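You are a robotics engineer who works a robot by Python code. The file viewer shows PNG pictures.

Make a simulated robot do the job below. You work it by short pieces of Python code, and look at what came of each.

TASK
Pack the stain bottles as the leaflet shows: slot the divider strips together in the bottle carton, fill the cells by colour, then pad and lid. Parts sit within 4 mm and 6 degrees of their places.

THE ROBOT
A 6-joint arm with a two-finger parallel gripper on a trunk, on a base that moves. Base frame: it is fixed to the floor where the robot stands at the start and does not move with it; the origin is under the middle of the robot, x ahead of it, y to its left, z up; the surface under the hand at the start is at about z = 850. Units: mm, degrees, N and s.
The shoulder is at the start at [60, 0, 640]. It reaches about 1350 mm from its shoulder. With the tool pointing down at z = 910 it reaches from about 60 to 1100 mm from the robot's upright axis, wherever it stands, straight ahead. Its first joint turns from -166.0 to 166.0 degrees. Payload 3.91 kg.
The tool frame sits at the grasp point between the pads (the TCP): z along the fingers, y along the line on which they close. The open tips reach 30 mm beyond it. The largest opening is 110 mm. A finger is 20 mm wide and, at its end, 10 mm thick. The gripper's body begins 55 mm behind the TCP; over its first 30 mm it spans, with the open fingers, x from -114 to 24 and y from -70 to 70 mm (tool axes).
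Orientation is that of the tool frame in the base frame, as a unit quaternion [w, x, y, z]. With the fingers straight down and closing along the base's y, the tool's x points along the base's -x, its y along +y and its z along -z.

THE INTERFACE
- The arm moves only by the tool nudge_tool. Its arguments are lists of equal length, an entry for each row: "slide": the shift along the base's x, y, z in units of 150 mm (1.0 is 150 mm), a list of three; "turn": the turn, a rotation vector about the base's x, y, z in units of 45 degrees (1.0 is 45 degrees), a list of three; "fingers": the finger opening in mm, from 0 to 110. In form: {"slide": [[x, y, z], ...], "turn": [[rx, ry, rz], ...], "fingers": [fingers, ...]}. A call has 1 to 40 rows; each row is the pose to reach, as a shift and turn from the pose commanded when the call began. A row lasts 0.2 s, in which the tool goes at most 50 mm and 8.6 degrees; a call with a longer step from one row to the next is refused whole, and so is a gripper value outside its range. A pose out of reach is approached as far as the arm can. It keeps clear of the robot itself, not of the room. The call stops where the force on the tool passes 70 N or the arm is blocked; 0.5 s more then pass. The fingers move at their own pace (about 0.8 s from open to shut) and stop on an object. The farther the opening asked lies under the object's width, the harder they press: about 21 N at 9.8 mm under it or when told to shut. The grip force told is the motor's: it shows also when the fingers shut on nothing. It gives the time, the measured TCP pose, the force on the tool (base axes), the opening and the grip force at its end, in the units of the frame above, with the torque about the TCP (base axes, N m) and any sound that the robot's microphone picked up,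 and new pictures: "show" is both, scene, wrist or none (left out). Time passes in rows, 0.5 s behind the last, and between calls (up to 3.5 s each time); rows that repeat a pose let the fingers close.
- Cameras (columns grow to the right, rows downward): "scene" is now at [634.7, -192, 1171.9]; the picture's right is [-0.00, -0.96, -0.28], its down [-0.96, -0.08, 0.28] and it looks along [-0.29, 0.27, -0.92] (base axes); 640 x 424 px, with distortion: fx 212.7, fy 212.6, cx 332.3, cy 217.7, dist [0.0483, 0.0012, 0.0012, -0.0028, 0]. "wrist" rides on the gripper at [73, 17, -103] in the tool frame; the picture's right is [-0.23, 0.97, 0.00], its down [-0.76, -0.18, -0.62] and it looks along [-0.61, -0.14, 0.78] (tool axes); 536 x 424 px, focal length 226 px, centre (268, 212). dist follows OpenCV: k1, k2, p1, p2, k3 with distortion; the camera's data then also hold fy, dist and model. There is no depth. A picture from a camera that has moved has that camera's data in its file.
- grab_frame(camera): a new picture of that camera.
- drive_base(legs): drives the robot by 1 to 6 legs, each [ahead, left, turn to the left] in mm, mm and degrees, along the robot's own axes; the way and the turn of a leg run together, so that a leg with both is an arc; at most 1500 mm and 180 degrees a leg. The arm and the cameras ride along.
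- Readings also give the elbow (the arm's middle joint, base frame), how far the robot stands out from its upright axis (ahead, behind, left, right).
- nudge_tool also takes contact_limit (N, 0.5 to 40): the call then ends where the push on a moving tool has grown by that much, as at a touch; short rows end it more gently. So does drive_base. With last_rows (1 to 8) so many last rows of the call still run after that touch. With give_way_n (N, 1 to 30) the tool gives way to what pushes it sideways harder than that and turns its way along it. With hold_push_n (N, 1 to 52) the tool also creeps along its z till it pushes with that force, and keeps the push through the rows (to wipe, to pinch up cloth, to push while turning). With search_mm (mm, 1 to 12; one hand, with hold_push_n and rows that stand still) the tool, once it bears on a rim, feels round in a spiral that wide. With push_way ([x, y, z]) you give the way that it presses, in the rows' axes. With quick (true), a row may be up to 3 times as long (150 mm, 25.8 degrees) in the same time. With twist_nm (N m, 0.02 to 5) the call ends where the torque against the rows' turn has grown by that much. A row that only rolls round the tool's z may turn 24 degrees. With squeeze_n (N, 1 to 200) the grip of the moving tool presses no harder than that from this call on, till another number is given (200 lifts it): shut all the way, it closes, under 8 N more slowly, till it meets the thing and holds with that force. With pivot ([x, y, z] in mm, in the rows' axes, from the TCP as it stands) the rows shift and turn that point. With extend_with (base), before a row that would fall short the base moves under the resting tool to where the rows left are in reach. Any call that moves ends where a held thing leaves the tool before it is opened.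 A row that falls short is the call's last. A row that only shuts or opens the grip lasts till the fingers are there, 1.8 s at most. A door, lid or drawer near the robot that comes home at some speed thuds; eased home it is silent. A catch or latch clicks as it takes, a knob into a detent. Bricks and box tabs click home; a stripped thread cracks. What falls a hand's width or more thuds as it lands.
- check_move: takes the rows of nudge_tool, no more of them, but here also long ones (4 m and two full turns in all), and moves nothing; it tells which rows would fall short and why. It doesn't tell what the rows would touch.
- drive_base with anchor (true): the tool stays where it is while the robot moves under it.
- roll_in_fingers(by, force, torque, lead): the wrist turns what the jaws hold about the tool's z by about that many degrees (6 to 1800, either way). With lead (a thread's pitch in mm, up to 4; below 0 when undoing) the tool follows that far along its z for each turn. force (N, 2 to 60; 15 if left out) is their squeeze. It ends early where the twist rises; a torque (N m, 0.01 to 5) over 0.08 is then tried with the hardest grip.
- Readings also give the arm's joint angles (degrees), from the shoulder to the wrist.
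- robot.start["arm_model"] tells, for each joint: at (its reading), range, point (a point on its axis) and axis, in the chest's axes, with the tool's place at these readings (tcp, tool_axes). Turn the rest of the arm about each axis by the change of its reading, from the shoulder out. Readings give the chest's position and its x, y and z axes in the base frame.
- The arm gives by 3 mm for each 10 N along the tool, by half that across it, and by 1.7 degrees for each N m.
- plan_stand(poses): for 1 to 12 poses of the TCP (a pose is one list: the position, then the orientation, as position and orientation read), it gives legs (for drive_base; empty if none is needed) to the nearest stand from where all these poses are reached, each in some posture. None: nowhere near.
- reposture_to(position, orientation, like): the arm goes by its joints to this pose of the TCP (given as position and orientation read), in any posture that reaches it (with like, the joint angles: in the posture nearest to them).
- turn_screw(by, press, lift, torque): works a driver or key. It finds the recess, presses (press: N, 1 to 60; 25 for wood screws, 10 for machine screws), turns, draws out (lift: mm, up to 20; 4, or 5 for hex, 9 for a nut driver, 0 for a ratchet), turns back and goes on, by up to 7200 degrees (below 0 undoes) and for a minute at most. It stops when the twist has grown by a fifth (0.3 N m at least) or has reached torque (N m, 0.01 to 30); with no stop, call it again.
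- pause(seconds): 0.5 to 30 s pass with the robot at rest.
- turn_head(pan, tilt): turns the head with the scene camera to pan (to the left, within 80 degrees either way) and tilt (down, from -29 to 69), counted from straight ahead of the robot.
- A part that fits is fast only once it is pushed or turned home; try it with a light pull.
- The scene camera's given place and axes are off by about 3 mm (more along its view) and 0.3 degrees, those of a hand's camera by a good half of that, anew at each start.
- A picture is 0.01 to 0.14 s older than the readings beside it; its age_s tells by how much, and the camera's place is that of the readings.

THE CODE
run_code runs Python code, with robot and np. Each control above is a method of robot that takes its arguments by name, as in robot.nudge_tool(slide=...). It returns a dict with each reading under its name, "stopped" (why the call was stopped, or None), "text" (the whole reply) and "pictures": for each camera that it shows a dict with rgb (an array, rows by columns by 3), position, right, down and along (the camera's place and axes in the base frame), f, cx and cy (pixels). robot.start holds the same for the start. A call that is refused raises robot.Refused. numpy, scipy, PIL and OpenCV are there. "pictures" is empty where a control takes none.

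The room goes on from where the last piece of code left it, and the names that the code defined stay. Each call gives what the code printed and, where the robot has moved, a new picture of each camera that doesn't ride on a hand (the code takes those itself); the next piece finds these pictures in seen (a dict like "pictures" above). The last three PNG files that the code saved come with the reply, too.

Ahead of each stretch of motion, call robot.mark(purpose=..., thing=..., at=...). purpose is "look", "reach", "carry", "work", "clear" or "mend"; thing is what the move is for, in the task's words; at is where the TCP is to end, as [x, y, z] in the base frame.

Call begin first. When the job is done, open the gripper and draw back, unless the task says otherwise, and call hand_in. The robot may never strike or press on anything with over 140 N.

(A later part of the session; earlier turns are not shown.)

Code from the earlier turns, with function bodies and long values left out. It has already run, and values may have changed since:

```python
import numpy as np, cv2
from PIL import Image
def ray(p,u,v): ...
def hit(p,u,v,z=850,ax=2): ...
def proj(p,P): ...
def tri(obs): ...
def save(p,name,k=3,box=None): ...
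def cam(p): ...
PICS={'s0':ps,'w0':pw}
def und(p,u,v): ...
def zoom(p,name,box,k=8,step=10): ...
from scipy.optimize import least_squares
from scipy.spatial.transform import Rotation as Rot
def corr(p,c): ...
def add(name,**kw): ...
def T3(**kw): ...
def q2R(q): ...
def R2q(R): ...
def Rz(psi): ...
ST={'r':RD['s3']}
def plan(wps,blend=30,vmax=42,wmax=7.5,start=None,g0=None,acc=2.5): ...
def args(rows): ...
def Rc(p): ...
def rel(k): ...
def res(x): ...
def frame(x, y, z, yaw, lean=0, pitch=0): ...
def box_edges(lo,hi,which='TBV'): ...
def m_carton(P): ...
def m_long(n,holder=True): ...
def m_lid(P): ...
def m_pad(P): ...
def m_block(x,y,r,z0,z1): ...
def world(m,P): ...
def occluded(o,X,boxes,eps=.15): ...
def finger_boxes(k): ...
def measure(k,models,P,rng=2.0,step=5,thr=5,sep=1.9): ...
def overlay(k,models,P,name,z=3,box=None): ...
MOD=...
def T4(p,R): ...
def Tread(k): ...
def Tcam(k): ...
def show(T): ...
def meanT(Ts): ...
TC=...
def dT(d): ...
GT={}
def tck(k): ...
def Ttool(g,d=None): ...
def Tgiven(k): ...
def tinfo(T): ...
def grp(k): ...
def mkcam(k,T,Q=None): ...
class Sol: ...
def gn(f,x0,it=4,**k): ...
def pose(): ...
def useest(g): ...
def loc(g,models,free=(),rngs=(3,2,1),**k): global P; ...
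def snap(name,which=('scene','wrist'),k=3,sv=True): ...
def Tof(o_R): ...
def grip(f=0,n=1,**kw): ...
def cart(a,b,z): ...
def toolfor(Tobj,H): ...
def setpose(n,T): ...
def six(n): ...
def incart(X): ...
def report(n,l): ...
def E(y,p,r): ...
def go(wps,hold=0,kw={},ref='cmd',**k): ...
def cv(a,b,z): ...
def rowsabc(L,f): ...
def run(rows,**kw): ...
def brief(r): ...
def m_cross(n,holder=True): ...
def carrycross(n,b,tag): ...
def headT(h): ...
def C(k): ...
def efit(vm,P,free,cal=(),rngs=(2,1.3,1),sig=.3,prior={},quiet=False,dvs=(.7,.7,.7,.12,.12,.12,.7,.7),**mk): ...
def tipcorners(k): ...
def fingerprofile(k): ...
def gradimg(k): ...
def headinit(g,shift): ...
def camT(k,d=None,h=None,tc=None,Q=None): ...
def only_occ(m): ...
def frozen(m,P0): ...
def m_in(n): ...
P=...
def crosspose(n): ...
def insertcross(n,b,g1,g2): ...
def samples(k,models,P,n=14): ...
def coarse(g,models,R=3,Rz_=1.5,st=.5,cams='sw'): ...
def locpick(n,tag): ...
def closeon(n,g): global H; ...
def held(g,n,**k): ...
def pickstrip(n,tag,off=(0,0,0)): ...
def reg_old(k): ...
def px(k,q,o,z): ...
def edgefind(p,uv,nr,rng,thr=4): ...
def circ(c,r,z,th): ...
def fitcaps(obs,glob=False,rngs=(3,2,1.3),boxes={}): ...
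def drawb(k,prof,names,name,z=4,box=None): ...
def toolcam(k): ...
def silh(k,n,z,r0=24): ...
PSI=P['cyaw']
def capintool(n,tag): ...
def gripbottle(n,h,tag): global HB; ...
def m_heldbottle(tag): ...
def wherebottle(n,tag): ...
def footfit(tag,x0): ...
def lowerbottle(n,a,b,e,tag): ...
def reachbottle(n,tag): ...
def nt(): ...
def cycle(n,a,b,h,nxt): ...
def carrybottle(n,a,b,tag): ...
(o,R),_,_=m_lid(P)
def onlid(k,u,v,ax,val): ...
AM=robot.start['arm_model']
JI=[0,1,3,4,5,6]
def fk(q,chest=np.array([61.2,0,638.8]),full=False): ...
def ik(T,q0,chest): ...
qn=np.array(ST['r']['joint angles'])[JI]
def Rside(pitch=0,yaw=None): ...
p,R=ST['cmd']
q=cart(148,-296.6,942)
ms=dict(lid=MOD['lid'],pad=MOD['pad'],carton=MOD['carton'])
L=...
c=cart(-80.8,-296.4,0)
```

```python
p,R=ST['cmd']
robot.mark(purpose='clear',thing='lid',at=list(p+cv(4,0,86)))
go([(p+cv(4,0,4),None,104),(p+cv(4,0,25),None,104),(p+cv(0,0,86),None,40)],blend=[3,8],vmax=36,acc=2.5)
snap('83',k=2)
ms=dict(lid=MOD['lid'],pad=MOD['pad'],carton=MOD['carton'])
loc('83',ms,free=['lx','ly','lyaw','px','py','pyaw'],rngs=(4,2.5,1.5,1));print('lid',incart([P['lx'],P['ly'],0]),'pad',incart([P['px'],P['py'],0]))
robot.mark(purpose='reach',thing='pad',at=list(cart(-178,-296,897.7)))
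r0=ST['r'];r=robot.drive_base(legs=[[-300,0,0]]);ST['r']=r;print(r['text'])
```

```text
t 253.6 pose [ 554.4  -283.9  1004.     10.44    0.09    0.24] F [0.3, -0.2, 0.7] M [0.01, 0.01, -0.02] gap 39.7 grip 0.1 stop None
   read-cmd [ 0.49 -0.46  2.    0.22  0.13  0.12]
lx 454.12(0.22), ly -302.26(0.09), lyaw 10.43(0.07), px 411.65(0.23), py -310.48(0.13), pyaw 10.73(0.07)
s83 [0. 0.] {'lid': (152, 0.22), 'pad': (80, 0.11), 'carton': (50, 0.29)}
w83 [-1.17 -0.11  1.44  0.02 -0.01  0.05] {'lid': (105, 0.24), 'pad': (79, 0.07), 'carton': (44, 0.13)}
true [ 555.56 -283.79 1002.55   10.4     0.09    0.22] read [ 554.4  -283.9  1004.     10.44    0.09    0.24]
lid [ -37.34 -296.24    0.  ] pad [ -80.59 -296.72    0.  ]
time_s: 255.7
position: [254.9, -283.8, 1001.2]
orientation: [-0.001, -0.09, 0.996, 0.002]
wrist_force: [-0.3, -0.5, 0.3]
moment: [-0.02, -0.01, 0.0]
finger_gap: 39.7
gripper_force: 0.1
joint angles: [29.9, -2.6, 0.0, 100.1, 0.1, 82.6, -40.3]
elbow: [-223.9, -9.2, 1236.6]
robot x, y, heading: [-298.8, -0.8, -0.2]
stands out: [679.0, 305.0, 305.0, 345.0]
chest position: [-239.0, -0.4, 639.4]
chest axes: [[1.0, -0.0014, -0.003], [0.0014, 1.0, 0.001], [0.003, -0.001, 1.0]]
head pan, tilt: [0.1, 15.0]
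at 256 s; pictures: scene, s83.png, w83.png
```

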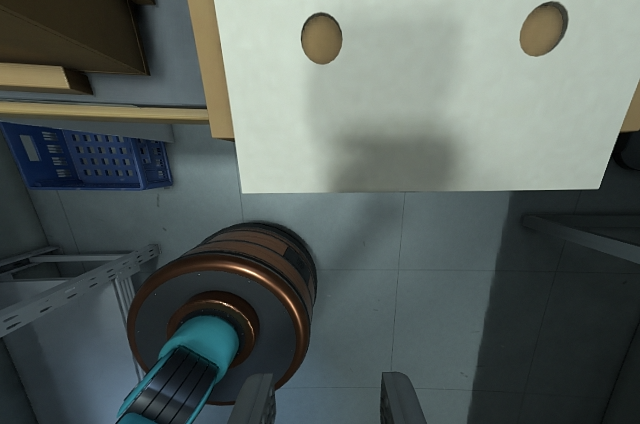

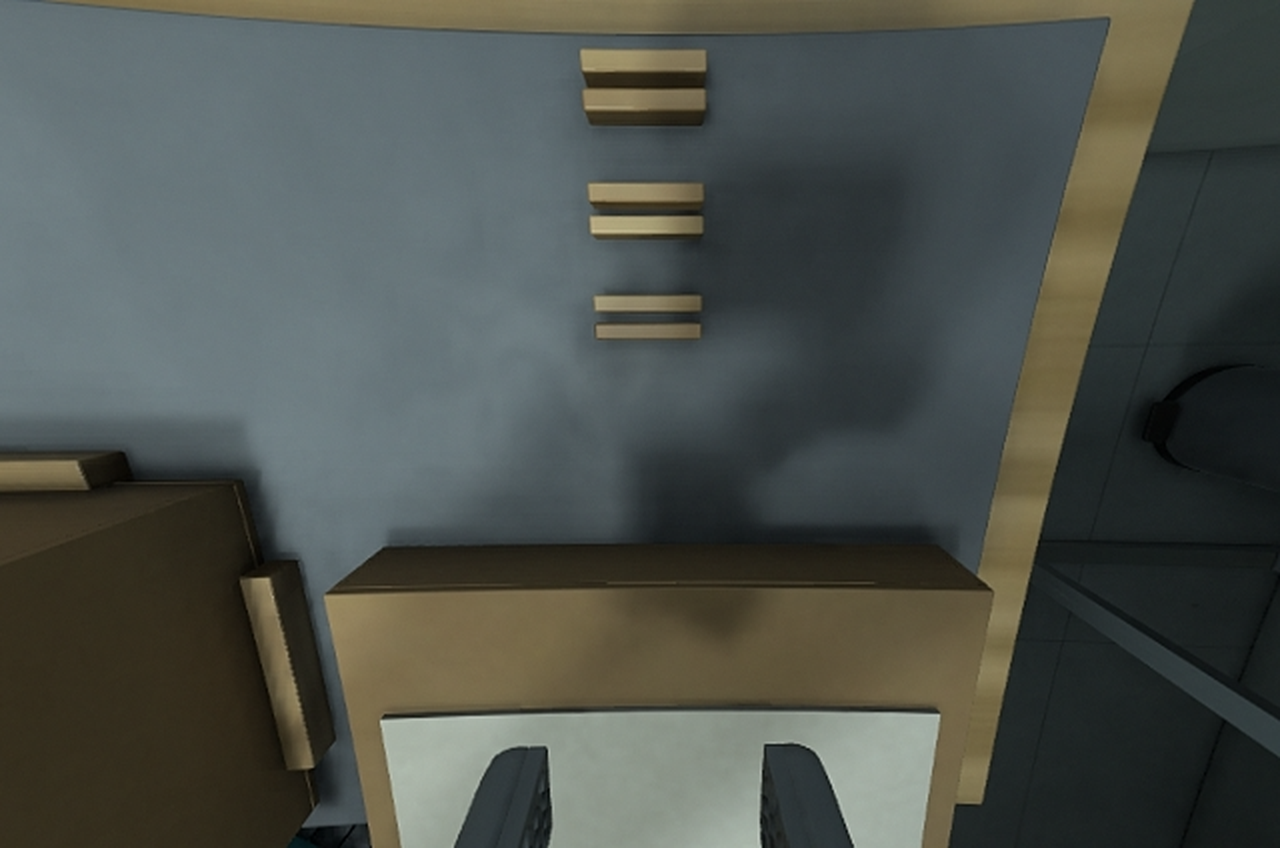

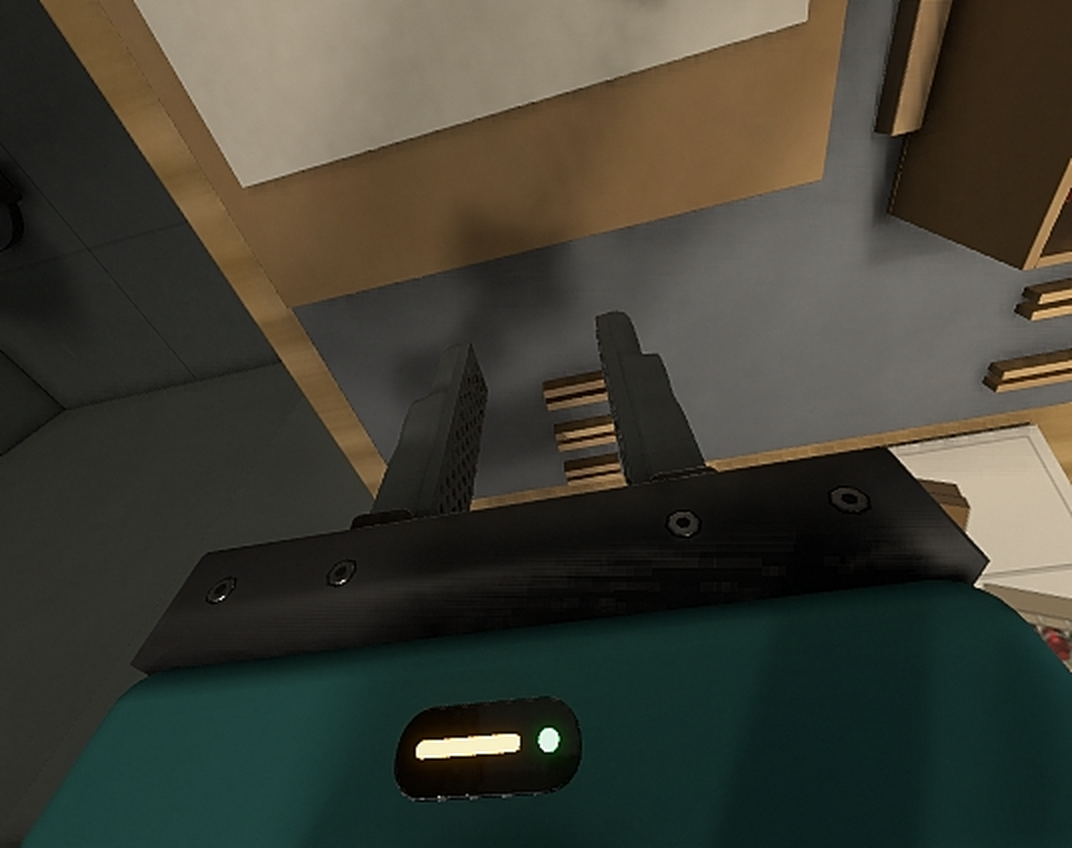

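```python
snap('84',sv=False);coarse('84',ms,R=4);loc('84',ms,free=['px','py','pyaw'],rngs=(2.5,1.5,1),prior=dict(px=.5,py=.5,pyaw=.2))
T=Ttool('84');ST['cmd']=((T[:3,3]+np.array(ST['r']['position']))/2,Rz(10.3))
def boxpts(lo,hi,n=6): return np.stack(np.meshgrid(*[np.linspace(a,b,n) for a,b in zip(lo,hi)]),-1).reshape(-1,3)
HAND=np.vstack([boxpts((-125,-70,-170),(-40,70,-32)),boxpts((-30,-70,-230),(30,70,-55)),boxpts((30,-10,-135),(100,45,-85)),boxpts((-10,-35,-55),(10,35,30))])
def obst():
    return {'table':((-116,-470,800),(480,480,850)),'mat':((-105,-441,850),(245,445,863)),'carton':((-88,-121,863),(88,121,948)),'lid':((-130,-422,863),(56,-171,897)),'pad':((-163,-408,896),(2,-186,900))}
def clearance(rows,skip=()):
    p,R=ST['cmd'];out={}
    for r_ in rows:
        X=incart((Rot.from_rotvec(r_[3:6],degrees=True)*R).apply(HAND)+p+r_[:3])
        for k,(lo,hi) in obst().items():
            if k in skip:continue
            d=np.linalg.norm(np.maximum(0,np.maximum(np.array(lo)-X,X-np.array(hi))),axis=1).min();out[k]=round(min(out.get(k,1e9),d))
    return out
p,R=ST['cmd'];Rt=Rside(0,P['pyaw']);Rm=Rot.from_rotvec((Rt*R.inv()).as_rotvec()*.6)*R
wps=[(cart(-245,-285,975),Rm,36),(cart(-240,-296.7,897.7),Rt,30)]
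rows=plan(wps,start=ST['cmd'],blend=60,vmax=42,wmax=7.5,acc=3.2);rows=np.r_[rows,rows[-1:]]
print(len(rows),clearance(rows));print(robot.check_move(**args(rows))['text'])
```

```text
coarse [ 0.5 -1.   0. ]
px 411.50(0.15), py -310.48(0.09), pyaw 10.68(0.07)
s84 [0. 0.] {'lid': (31, 0.16), 'pad': (126, 0.28), 'carton': (56, 0.31)}
w84 [ 0.57 -0.92  0.06  0.01  0.11  0.05] {'lid': (3, 0.25), 'pad': (26, 0.45), 'carton': (46, 0.31)}
true [ 254.51 -284.81 1001.14   10.27    0.2     0.23] read [ 254.9  -283.8  1001.2    10.33    0.09    0.24]
21 {'table': 95, 'mat': 105, 'carton': 104, 'lid': 80, 'pad': 47}
every row is in reach
at 256 s; pictures: scene
```

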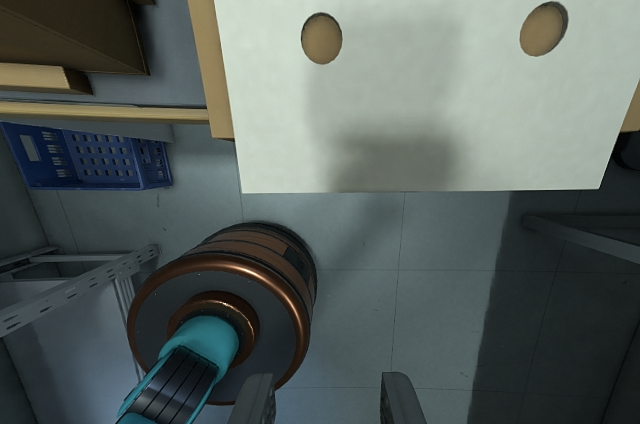

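```python
def tside(T):
    e=Rot.from_matrix(T[:3,:3]@Rside(0,0).inv().as_matrix()).as_euler('ZYX',degrees=True);return np.r_[incart(T[:3,3]),e[0]-P['cyaw'],e[1:]]
r=run(rows);print(r['joint angles'],tside(T4(r['position'],q2R(r['orientation']).as_matrix())))
snap('85');overlay('s85',ms,P,'s85.png',3);overlay('w85',ms,P,'w85.png',3)
```

```text
t 260.1 pose [ 253.5  -338.9   897.4   -78.98    0.11   90.01] F [-0.2, 0.6, 0.5] M [-0.01, 0.01, -0.02] gap 30.5 grip 0.0 stop None
   read-cmd [-1.33  0.13 -0.3   0.11  0.01  0.34]
[52.2, -0.7, 0.0, 132.9, 108.8, 70.6, -45.4] [-241.28 -296.34  897.4     0.7    -0.01    0.11]
at 260 s; pictures: scene, s85.png, w85.png
```

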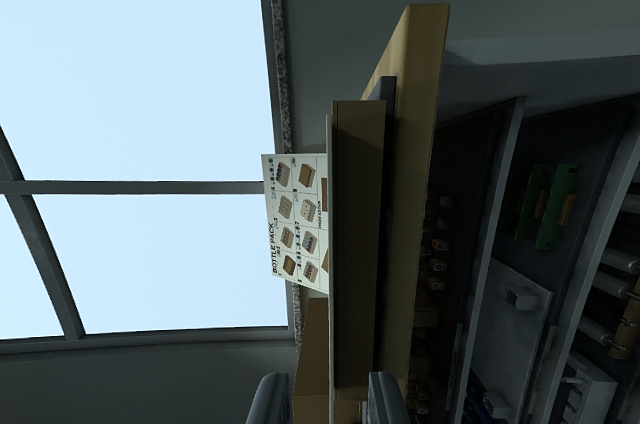

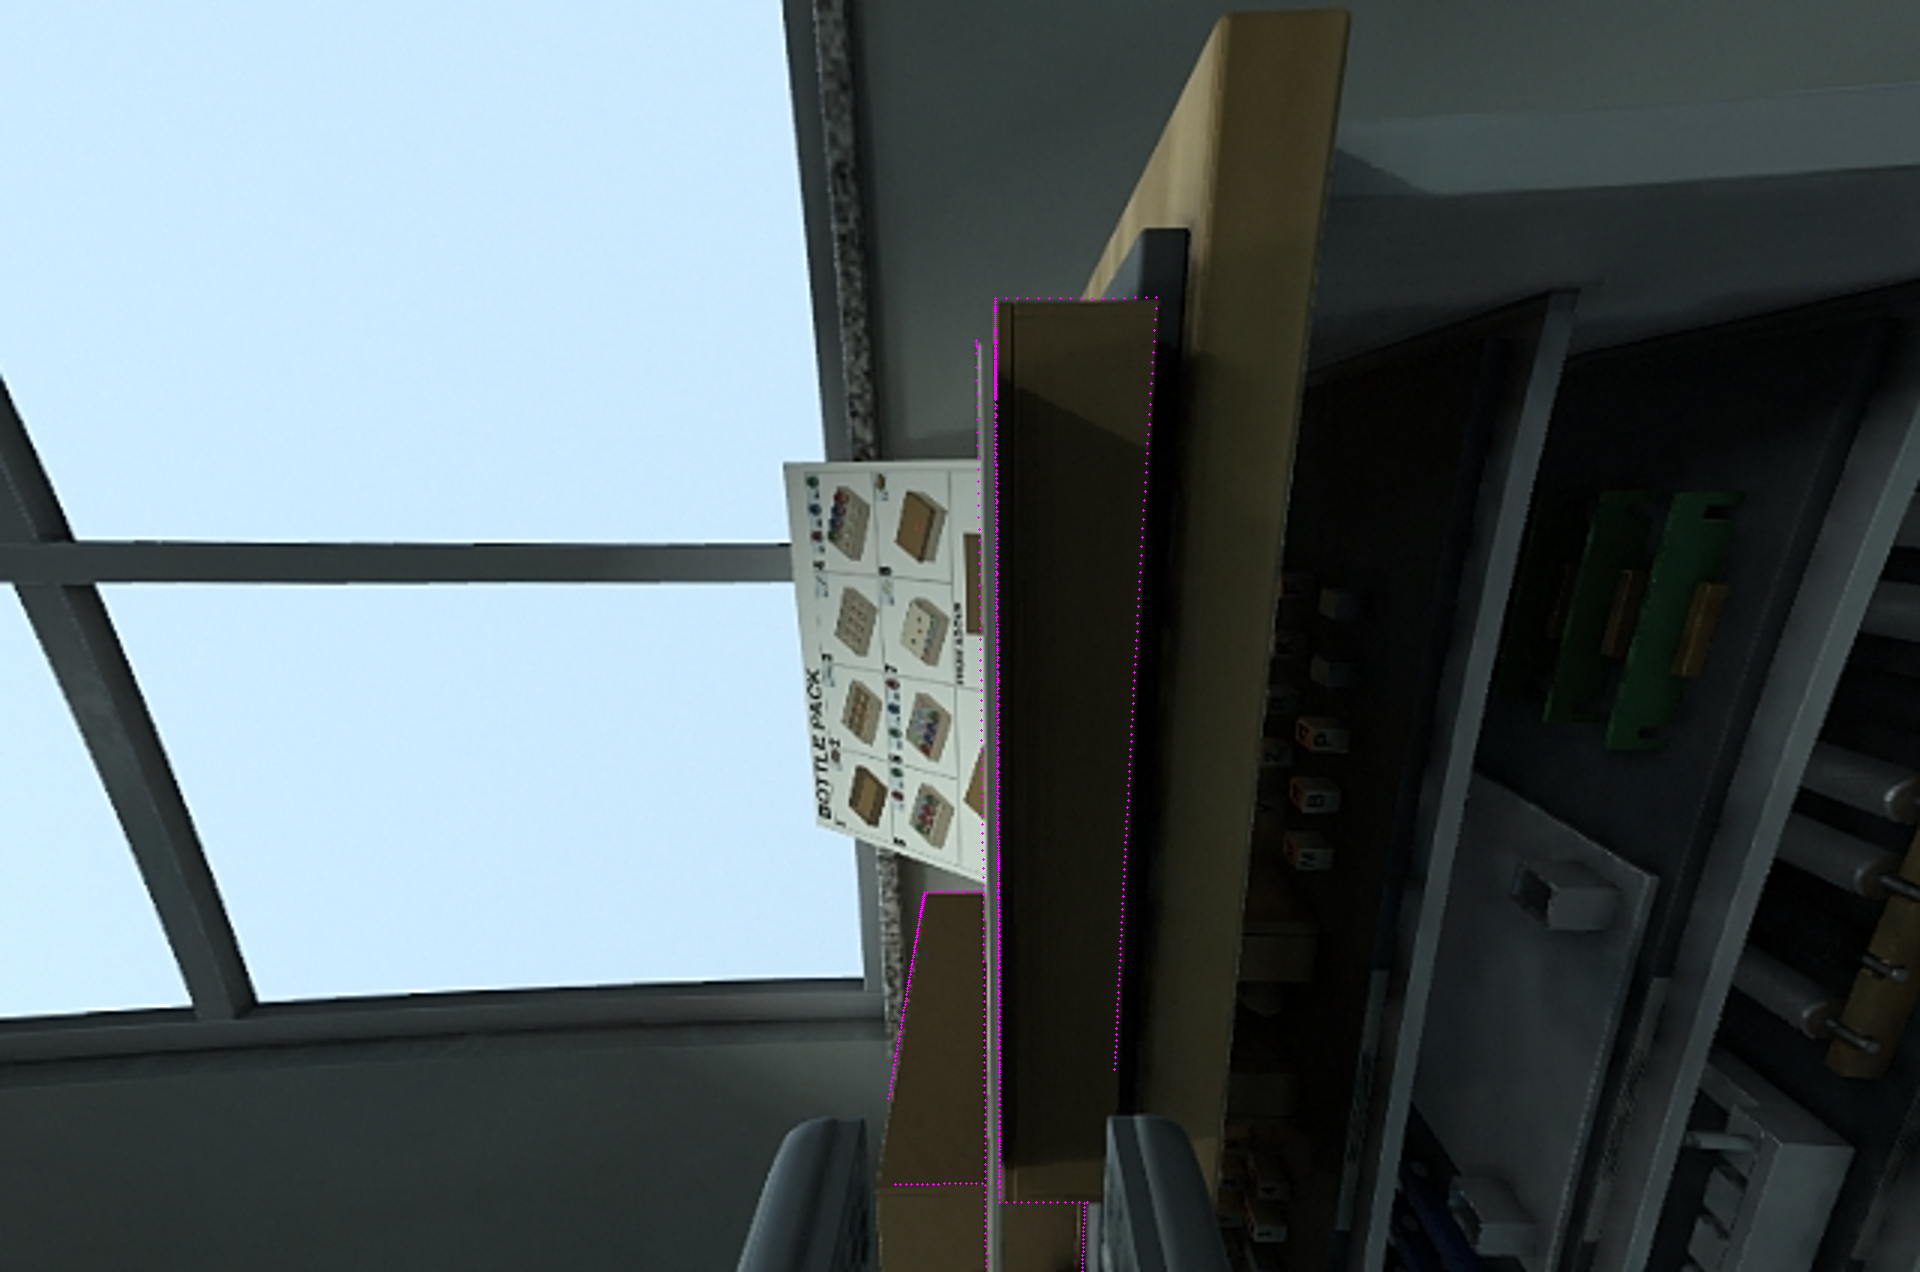

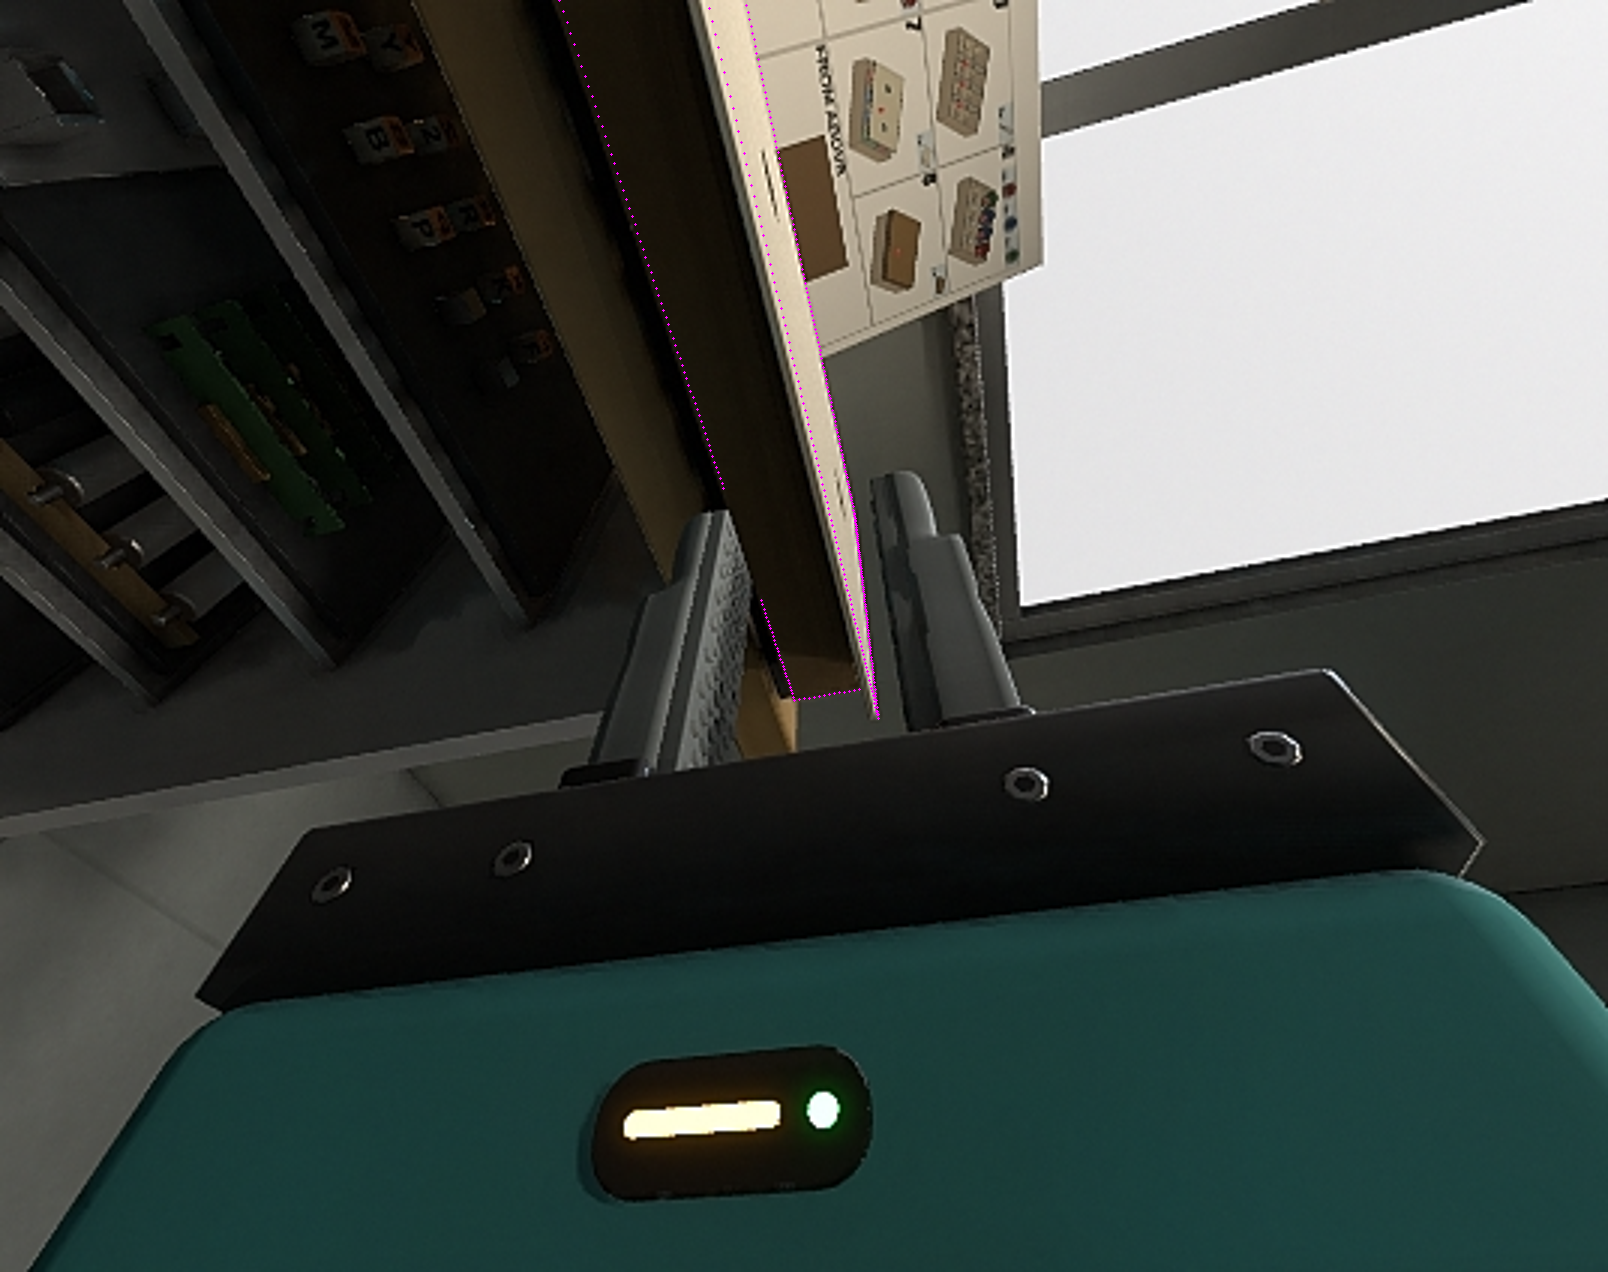

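```python
P['wz']=0.
def camT(k,d=None,h=None,tc=None,Q=None):
    tc=tc or TC;Q=Q or P;g=grp(k);T0=Ttool(g,d)
    if k[0]=='w': return T0@tc['w']
    T=T0@tc[tck(k)];T[:3,3]+=np.array([Q['wx'],Q['wy'],Q['wz']])+T0[:3,2]*Q['wz'];return T
def bright(k,name,box,z=8,gain=1.):
    im=np.array(Image.fromarray(PICS[k]['rgb']).crop(box).resize(((box[2]-box[0])*z,(box[3]-box[1])*z),Image.BICUBIC));im=(255*(im/255.)**.6*gain).clip(0,255).astype(np.uint8)
    Image.fromarray(im).save(name);return im
Image.fromarray(np.vstack([bright('s6','a.png',(240,362,415,402)),bright('s85','a.png',(240,362,415,402))])).save('z1.png')
for wz in(0,-1,-2,-3):
    P['wz']=wz;print(wz,[proj(toolcam('s85'),[-P['tipx'],s*(30.5/2+P['tipy']),P['tipz']]) for s in(1,-1)])
print([proj(toolcam('s6'),[-P['tipx'],s*(29.9/2+P['tipy']),P['tipz']]) for s in(1,-1)])
bright('s85','z2.png',(290,60,420,220),8);bright('w85','z3.png',(170,0,330,260),6)
```

```text
0 [array([287.94, 371.26]), array([371.2 , 370.41])]
-1 [array([285.93, 368.83]), array([368.22, 367.94])]
-2 [array([283.96, 366.46]), array([365.3 , 365.52])]
-3 [array([282.03, 364.14]), array([362.46, 363.17])]
[array([284.29, 374.93]), array([367.44, 373.97])]
at 260 s; pictures: z1.png, z2.png, z3.png
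```

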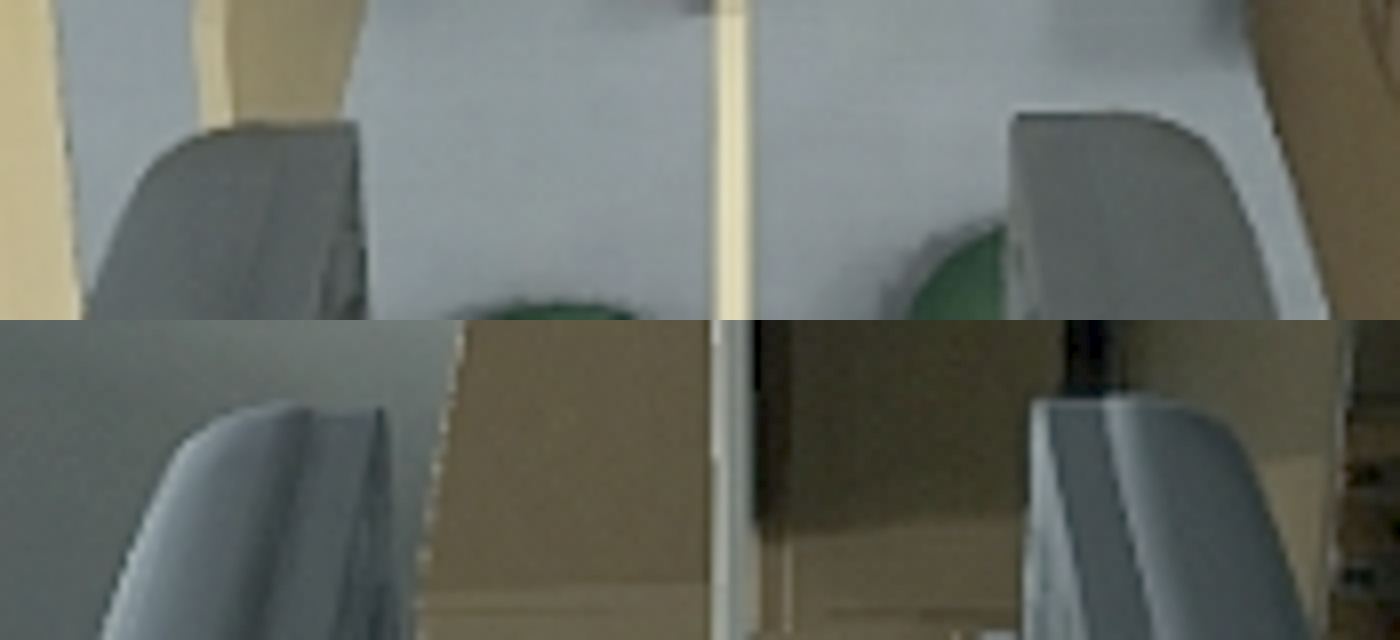

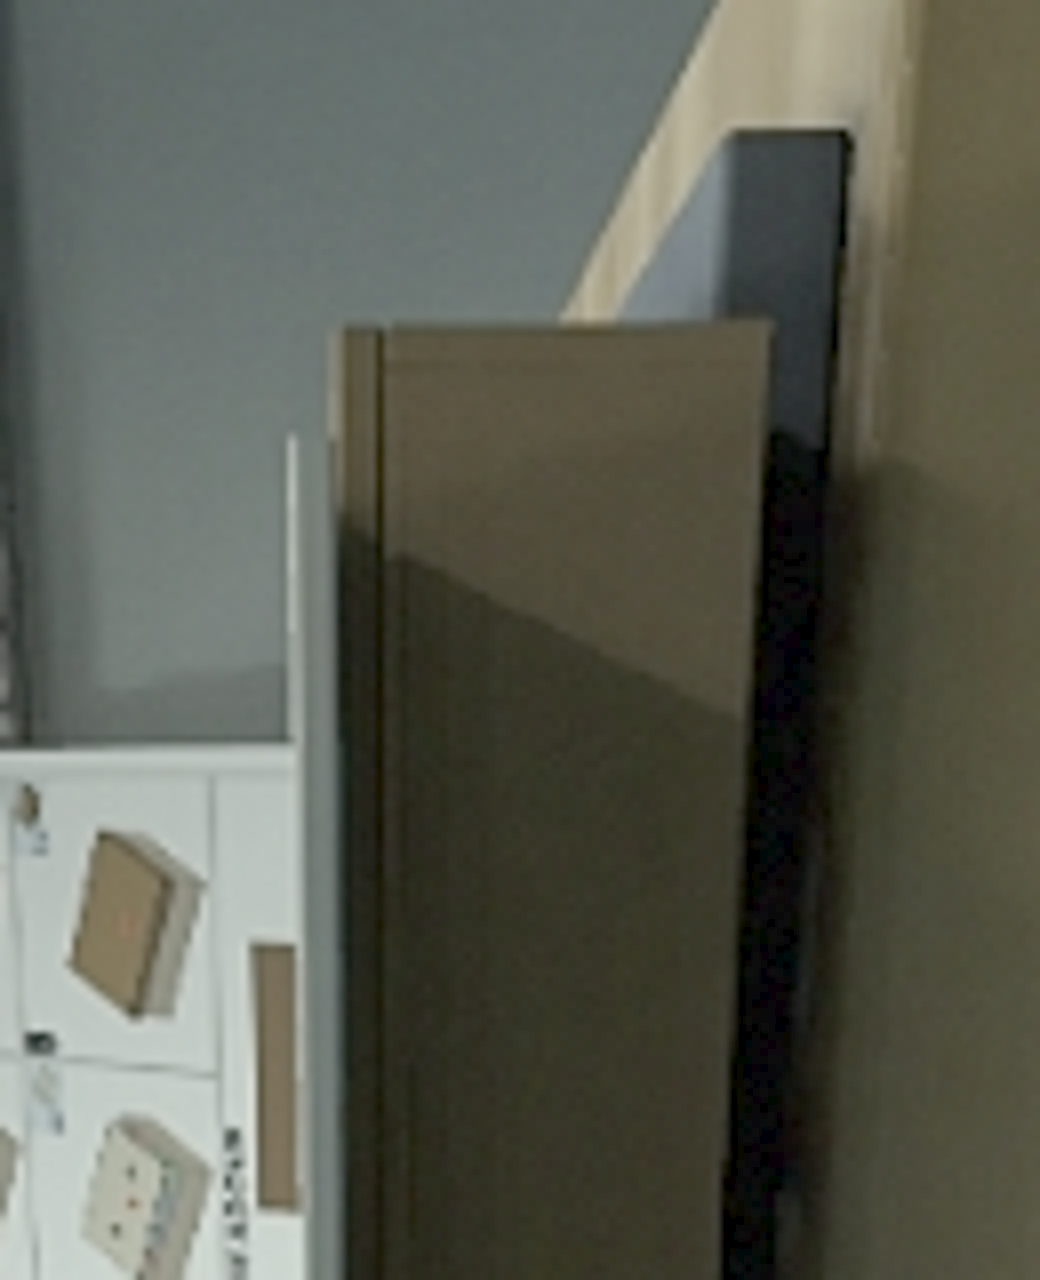

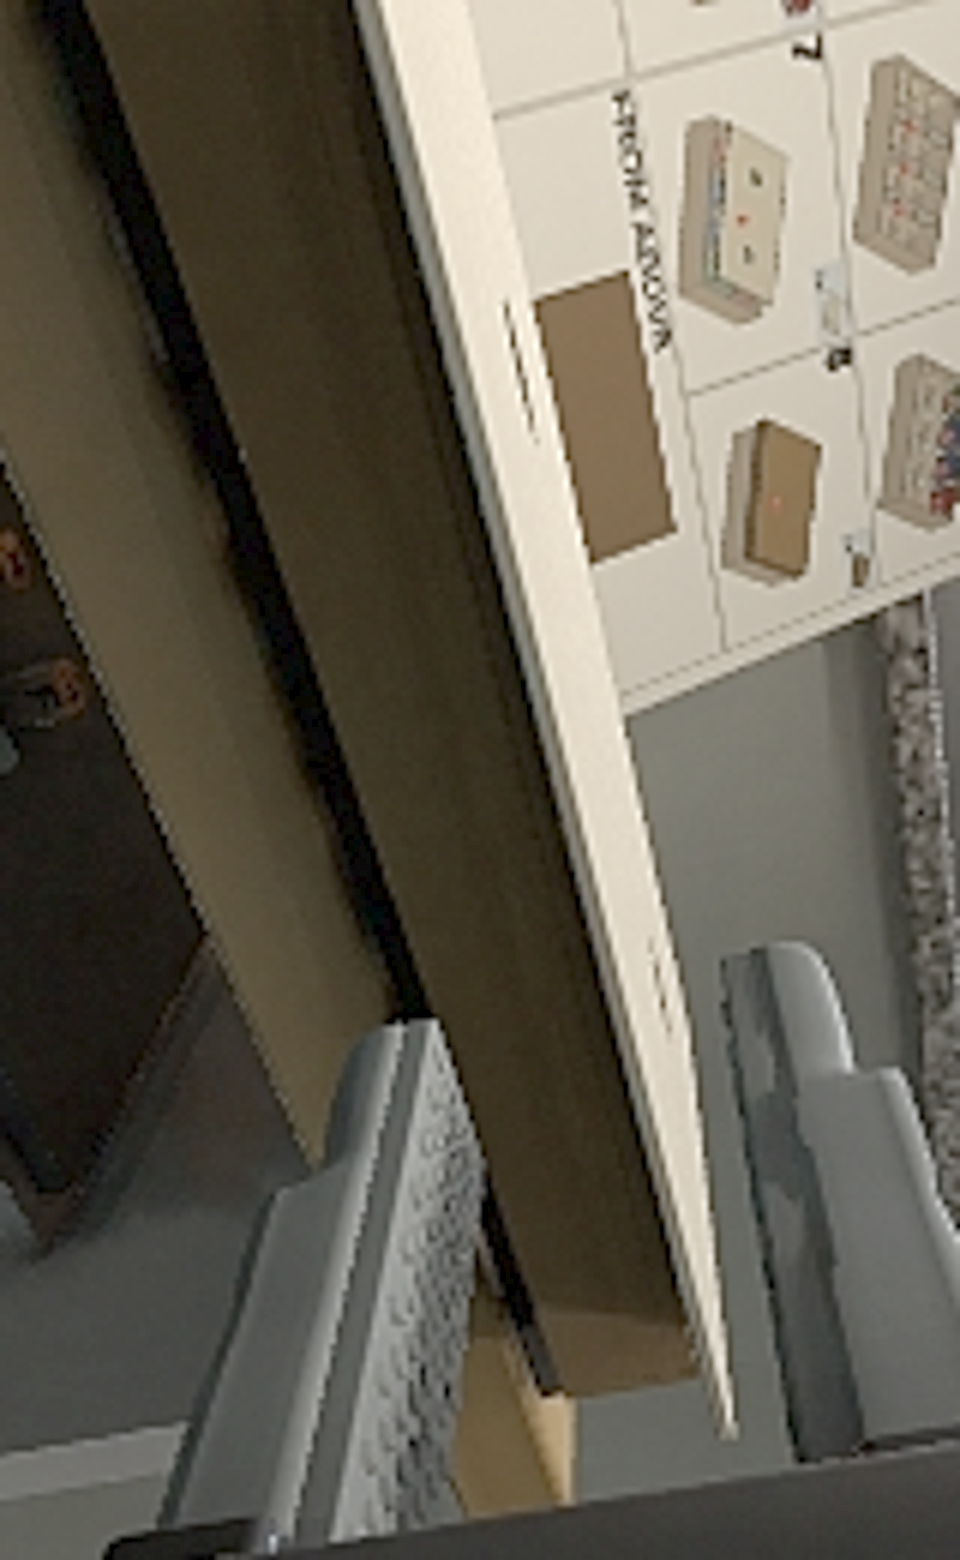

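```python
P['wz']=-0.2
import inspect
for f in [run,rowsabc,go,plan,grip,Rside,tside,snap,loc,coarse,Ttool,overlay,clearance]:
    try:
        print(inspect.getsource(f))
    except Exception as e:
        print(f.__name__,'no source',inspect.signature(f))
print(P)
print(ST['cmd'][0],ST['cmd'][1].as_rotvec(degrees=True))
from PIL import Image
Image.fromarray(PICS['s85']['rgb']).resize((1280,848),Image.LANCZOS).save('s.png')
Image.fromarray(PICS['w85']['rgb']).resize((1072,848),Image.LANCZOS).save('w.png')
```

```text
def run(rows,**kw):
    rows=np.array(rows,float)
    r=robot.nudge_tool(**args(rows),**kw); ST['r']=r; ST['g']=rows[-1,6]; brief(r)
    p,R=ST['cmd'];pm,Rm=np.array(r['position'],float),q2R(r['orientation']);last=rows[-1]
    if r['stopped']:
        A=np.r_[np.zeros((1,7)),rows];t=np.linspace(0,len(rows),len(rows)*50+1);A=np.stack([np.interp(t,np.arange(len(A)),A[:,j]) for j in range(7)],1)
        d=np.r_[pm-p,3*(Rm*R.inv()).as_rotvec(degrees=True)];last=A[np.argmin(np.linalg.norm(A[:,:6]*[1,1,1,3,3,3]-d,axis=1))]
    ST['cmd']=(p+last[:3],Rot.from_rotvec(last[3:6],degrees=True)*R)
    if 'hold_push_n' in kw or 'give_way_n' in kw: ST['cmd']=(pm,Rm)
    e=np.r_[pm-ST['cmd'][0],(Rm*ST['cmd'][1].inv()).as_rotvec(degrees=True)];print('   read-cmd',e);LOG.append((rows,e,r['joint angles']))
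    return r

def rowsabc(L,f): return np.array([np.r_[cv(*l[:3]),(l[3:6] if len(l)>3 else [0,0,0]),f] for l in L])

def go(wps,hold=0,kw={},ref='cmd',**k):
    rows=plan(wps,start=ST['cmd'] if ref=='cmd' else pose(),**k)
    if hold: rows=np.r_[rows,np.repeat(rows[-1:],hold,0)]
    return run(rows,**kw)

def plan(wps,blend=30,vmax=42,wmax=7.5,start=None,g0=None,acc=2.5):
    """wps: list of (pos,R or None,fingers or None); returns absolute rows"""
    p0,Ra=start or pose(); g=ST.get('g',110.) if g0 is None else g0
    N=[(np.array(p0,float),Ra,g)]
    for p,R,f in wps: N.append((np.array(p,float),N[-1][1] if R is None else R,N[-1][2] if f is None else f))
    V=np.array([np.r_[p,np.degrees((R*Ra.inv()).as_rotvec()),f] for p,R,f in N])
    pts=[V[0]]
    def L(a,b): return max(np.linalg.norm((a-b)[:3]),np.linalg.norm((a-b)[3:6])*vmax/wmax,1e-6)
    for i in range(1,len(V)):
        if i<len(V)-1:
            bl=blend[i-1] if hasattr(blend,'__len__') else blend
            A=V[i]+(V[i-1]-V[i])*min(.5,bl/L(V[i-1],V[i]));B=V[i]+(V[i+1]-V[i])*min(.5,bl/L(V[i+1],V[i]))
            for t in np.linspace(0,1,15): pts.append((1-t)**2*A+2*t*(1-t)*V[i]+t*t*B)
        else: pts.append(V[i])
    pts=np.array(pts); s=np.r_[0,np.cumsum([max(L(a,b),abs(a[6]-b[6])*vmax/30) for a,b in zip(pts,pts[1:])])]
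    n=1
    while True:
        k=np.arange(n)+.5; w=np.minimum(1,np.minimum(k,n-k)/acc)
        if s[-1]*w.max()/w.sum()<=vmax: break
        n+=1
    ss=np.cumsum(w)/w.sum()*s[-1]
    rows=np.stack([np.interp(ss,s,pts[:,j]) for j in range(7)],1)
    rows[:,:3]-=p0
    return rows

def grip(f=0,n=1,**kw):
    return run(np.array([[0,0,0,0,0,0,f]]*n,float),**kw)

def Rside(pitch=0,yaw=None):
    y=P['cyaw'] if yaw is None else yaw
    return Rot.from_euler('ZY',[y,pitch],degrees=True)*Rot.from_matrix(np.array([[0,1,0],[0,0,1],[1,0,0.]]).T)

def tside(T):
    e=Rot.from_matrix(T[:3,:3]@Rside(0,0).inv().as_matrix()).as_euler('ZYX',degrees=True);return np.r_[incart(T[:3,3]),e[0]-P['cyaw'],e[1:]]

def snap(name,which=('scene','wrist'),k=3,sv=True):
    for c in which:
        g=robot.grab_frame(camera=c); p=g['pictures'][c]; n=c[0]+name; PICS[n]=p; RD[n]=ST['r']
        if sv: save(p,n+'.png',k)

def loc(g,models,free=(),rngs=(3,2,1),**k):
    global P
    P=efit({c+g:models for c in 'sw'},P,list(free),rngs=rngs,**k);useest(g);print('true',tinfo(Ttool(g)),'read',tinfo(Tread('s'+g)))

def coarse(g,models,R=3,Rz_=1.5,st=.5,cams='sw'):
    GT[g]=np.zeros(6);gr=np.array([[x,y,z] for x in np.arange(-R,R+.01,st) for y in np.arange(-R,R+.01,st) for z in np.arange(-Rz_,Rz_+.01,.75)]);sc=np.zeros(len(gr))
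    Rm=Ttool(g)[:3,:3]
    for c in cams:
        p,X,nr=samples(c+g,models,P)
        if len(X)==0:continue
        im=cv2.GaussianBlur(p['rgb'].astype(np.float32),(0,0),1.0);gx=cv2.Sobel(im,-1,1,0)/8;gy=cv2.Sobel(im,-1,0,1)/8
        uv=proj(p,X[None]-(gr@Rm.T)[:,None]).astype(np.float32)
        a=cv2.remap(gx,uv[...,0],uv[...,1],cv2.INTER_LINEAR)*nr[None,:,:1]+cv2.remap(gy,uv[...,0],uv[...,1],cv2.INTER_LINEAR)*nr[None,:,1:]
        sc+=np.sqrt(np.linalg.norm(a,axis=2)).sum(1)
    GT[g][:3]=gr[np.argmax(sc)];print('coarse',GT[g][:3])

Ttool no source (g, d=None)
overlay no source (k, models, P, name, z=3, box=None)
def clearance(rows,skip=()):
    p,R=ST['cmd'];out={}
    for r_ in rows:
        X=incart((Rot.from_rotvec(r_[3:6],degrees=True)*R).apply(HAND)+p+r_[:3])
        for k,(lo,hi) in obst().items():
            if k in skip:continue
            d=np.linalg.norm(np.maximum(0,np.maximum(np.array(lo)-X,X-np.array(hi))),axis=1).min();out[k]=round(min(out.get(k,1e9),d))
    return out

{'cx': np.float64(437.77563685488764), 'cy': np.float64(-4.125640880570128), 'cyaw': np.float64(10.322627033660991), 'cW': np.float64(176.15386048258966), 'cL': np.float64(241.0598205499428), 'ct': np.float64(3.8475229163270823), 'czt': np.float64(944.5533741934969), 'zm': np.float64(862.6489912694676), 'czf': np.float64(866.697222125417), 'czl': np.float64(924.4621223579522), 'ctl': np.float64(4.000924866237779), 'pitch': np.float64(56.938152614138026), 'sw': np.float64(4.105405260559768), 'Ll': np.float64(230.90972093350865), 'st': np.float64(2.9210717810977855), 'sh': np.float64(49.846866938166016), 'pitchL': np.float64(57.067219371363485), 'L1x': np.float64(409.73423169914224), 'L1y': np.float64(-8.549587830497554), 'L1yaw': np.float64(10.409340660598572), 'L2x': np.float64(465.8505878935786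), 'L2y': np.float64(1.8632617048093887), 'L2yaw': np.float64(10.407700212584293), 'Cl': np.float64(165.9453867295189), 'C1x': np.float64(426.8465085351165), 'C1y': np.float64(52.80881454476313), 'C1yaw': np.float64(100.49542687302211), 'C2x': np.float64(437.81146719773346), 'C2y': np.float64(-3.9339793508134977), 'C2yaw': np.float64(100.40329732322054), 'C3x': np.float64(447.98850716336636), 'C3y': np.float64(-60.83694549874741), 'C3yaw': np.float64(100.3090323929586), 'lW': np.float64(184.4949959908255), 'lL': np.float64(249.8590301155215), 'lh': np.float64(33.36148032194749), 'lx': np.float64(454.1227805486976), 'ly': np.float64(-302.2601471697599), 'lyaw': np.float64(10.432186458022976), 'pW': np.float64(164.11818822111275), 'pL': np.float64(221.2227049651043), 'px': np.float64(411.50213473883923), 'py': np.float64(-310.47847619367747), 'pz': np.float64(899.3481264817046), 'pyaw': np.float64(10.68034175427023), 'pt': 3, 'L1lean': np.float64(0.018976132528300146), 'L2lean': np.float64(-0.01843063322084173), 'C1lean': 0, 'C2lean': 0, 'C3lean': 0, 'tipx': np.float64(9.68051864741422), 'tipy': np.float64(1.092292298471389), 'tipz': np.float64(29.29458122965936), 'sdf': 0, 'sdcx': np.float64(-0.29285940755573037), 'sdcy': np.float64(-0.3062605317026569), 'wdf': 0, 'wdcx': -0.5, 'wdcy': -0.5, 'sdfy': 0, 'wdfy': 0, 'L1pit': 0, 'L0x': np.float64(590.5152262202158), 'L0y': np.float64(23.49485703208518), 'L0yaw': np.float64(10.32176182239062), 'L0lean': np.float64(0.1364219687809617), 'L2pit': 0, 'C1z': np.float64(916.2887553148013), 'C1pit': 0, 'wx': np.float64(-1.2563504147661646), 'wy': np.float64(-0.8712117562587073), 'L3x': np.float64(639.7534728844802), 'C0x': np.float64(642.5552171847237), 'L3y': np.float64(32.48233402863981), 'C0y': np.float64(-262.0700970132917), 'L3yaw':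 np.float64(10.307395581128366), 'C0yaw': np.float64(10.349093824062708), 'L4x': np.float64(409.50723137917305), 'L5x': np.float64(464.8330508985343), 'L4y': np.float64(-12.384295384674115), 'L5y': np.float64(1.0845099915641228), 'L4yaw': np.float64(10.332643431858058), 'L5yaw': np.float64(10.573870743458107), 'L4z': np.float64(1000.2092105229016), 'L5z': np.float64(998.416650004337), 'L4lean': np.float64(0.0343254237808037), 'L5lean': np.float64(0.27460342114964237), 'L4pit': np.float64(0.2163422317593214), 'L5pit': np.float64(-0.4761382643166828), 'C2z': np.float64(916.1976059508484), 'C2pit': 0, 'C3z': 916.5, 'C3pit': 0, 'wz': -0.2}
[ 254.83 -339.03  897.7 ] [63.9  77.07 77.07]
at 260 s; pictures: s.png, w.png
```

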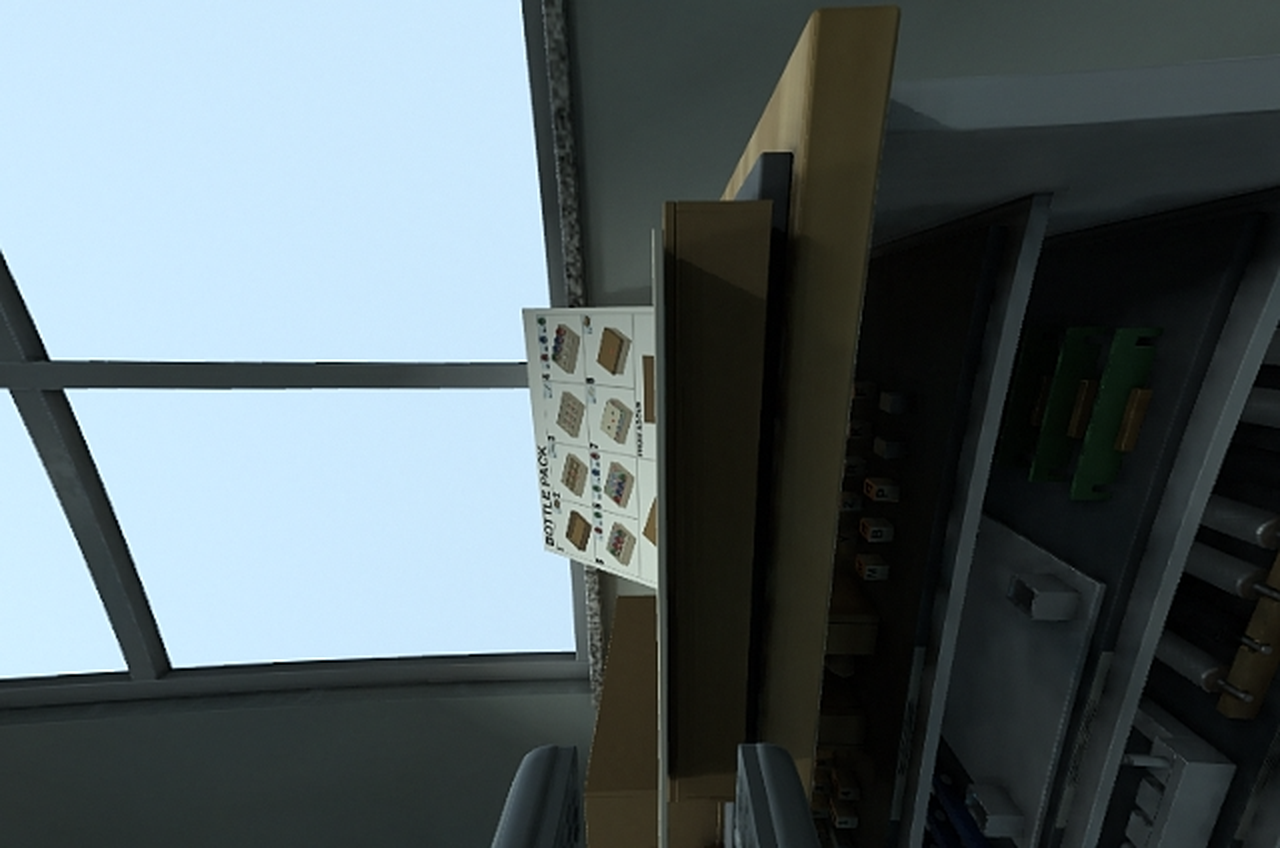

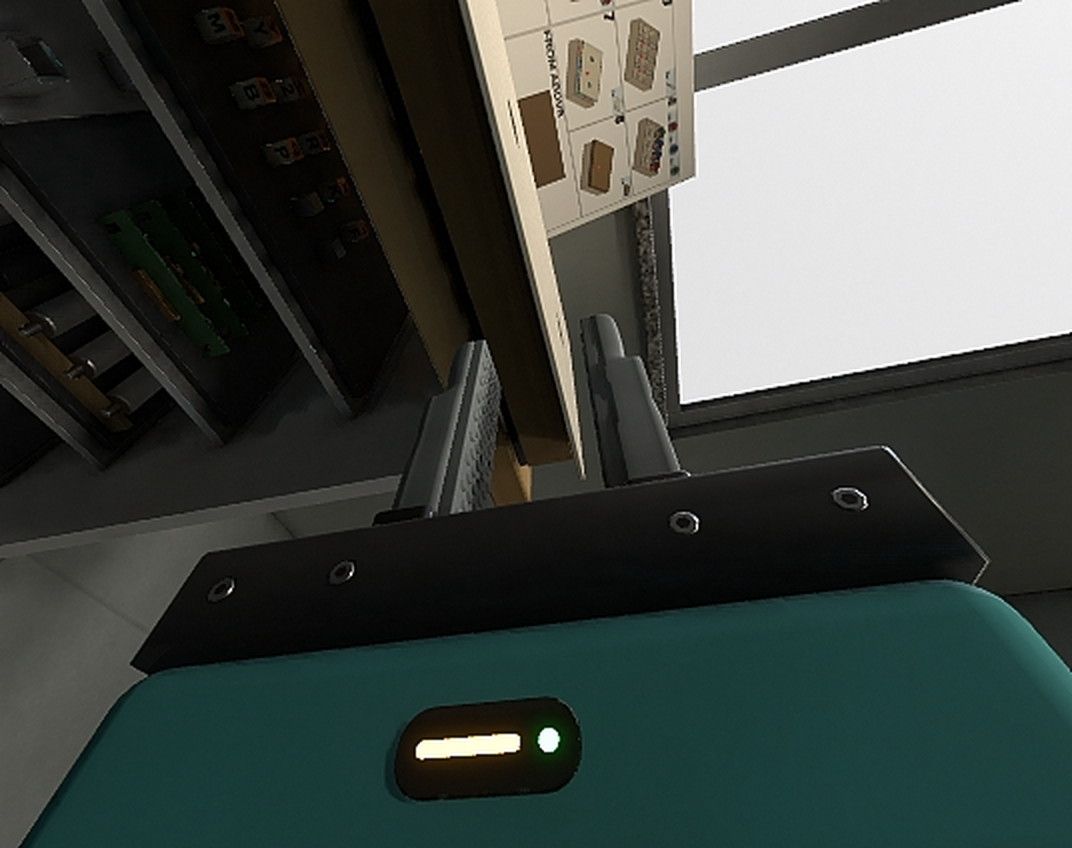

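```python
for n in ['lid','pad','carton']:
    F,E,B=MOD[n](P);print(n,'\n',np.round(F,2),'\n',np.round(np.array(E),1).tolist(),'\n',B)
print(GT.get('85'))
P0=dict(P)
coarse('85',ms,R=3,Rz_=3)
loc('85',ms,rngs=(2,1.3,1))
print(tside(Ttool('85')))
overlay('s85',ms,P,'a.png',5,(270,70,420,424))
overlay('w85',ms,P,'b.png',4,(150,0,350,260))
```

```text
Traceback (most recent call last):
  File "code66", line 2, in <module>
    F,E,B=MOD[n](P);print(n,'\n',np.round(F,2),'\n',np.round(np.array(E),1).tolist(),'\n',B)
                                 ~~~~~~~~^^^^^
ValueError: setting an array element with a sequence. The requested array has an inhomogeneous shape after 2 dimensions. The detected shape was (2, 3) + inhomogeneous part.
at 260 s; pictures: none, as the robot has not moved
```

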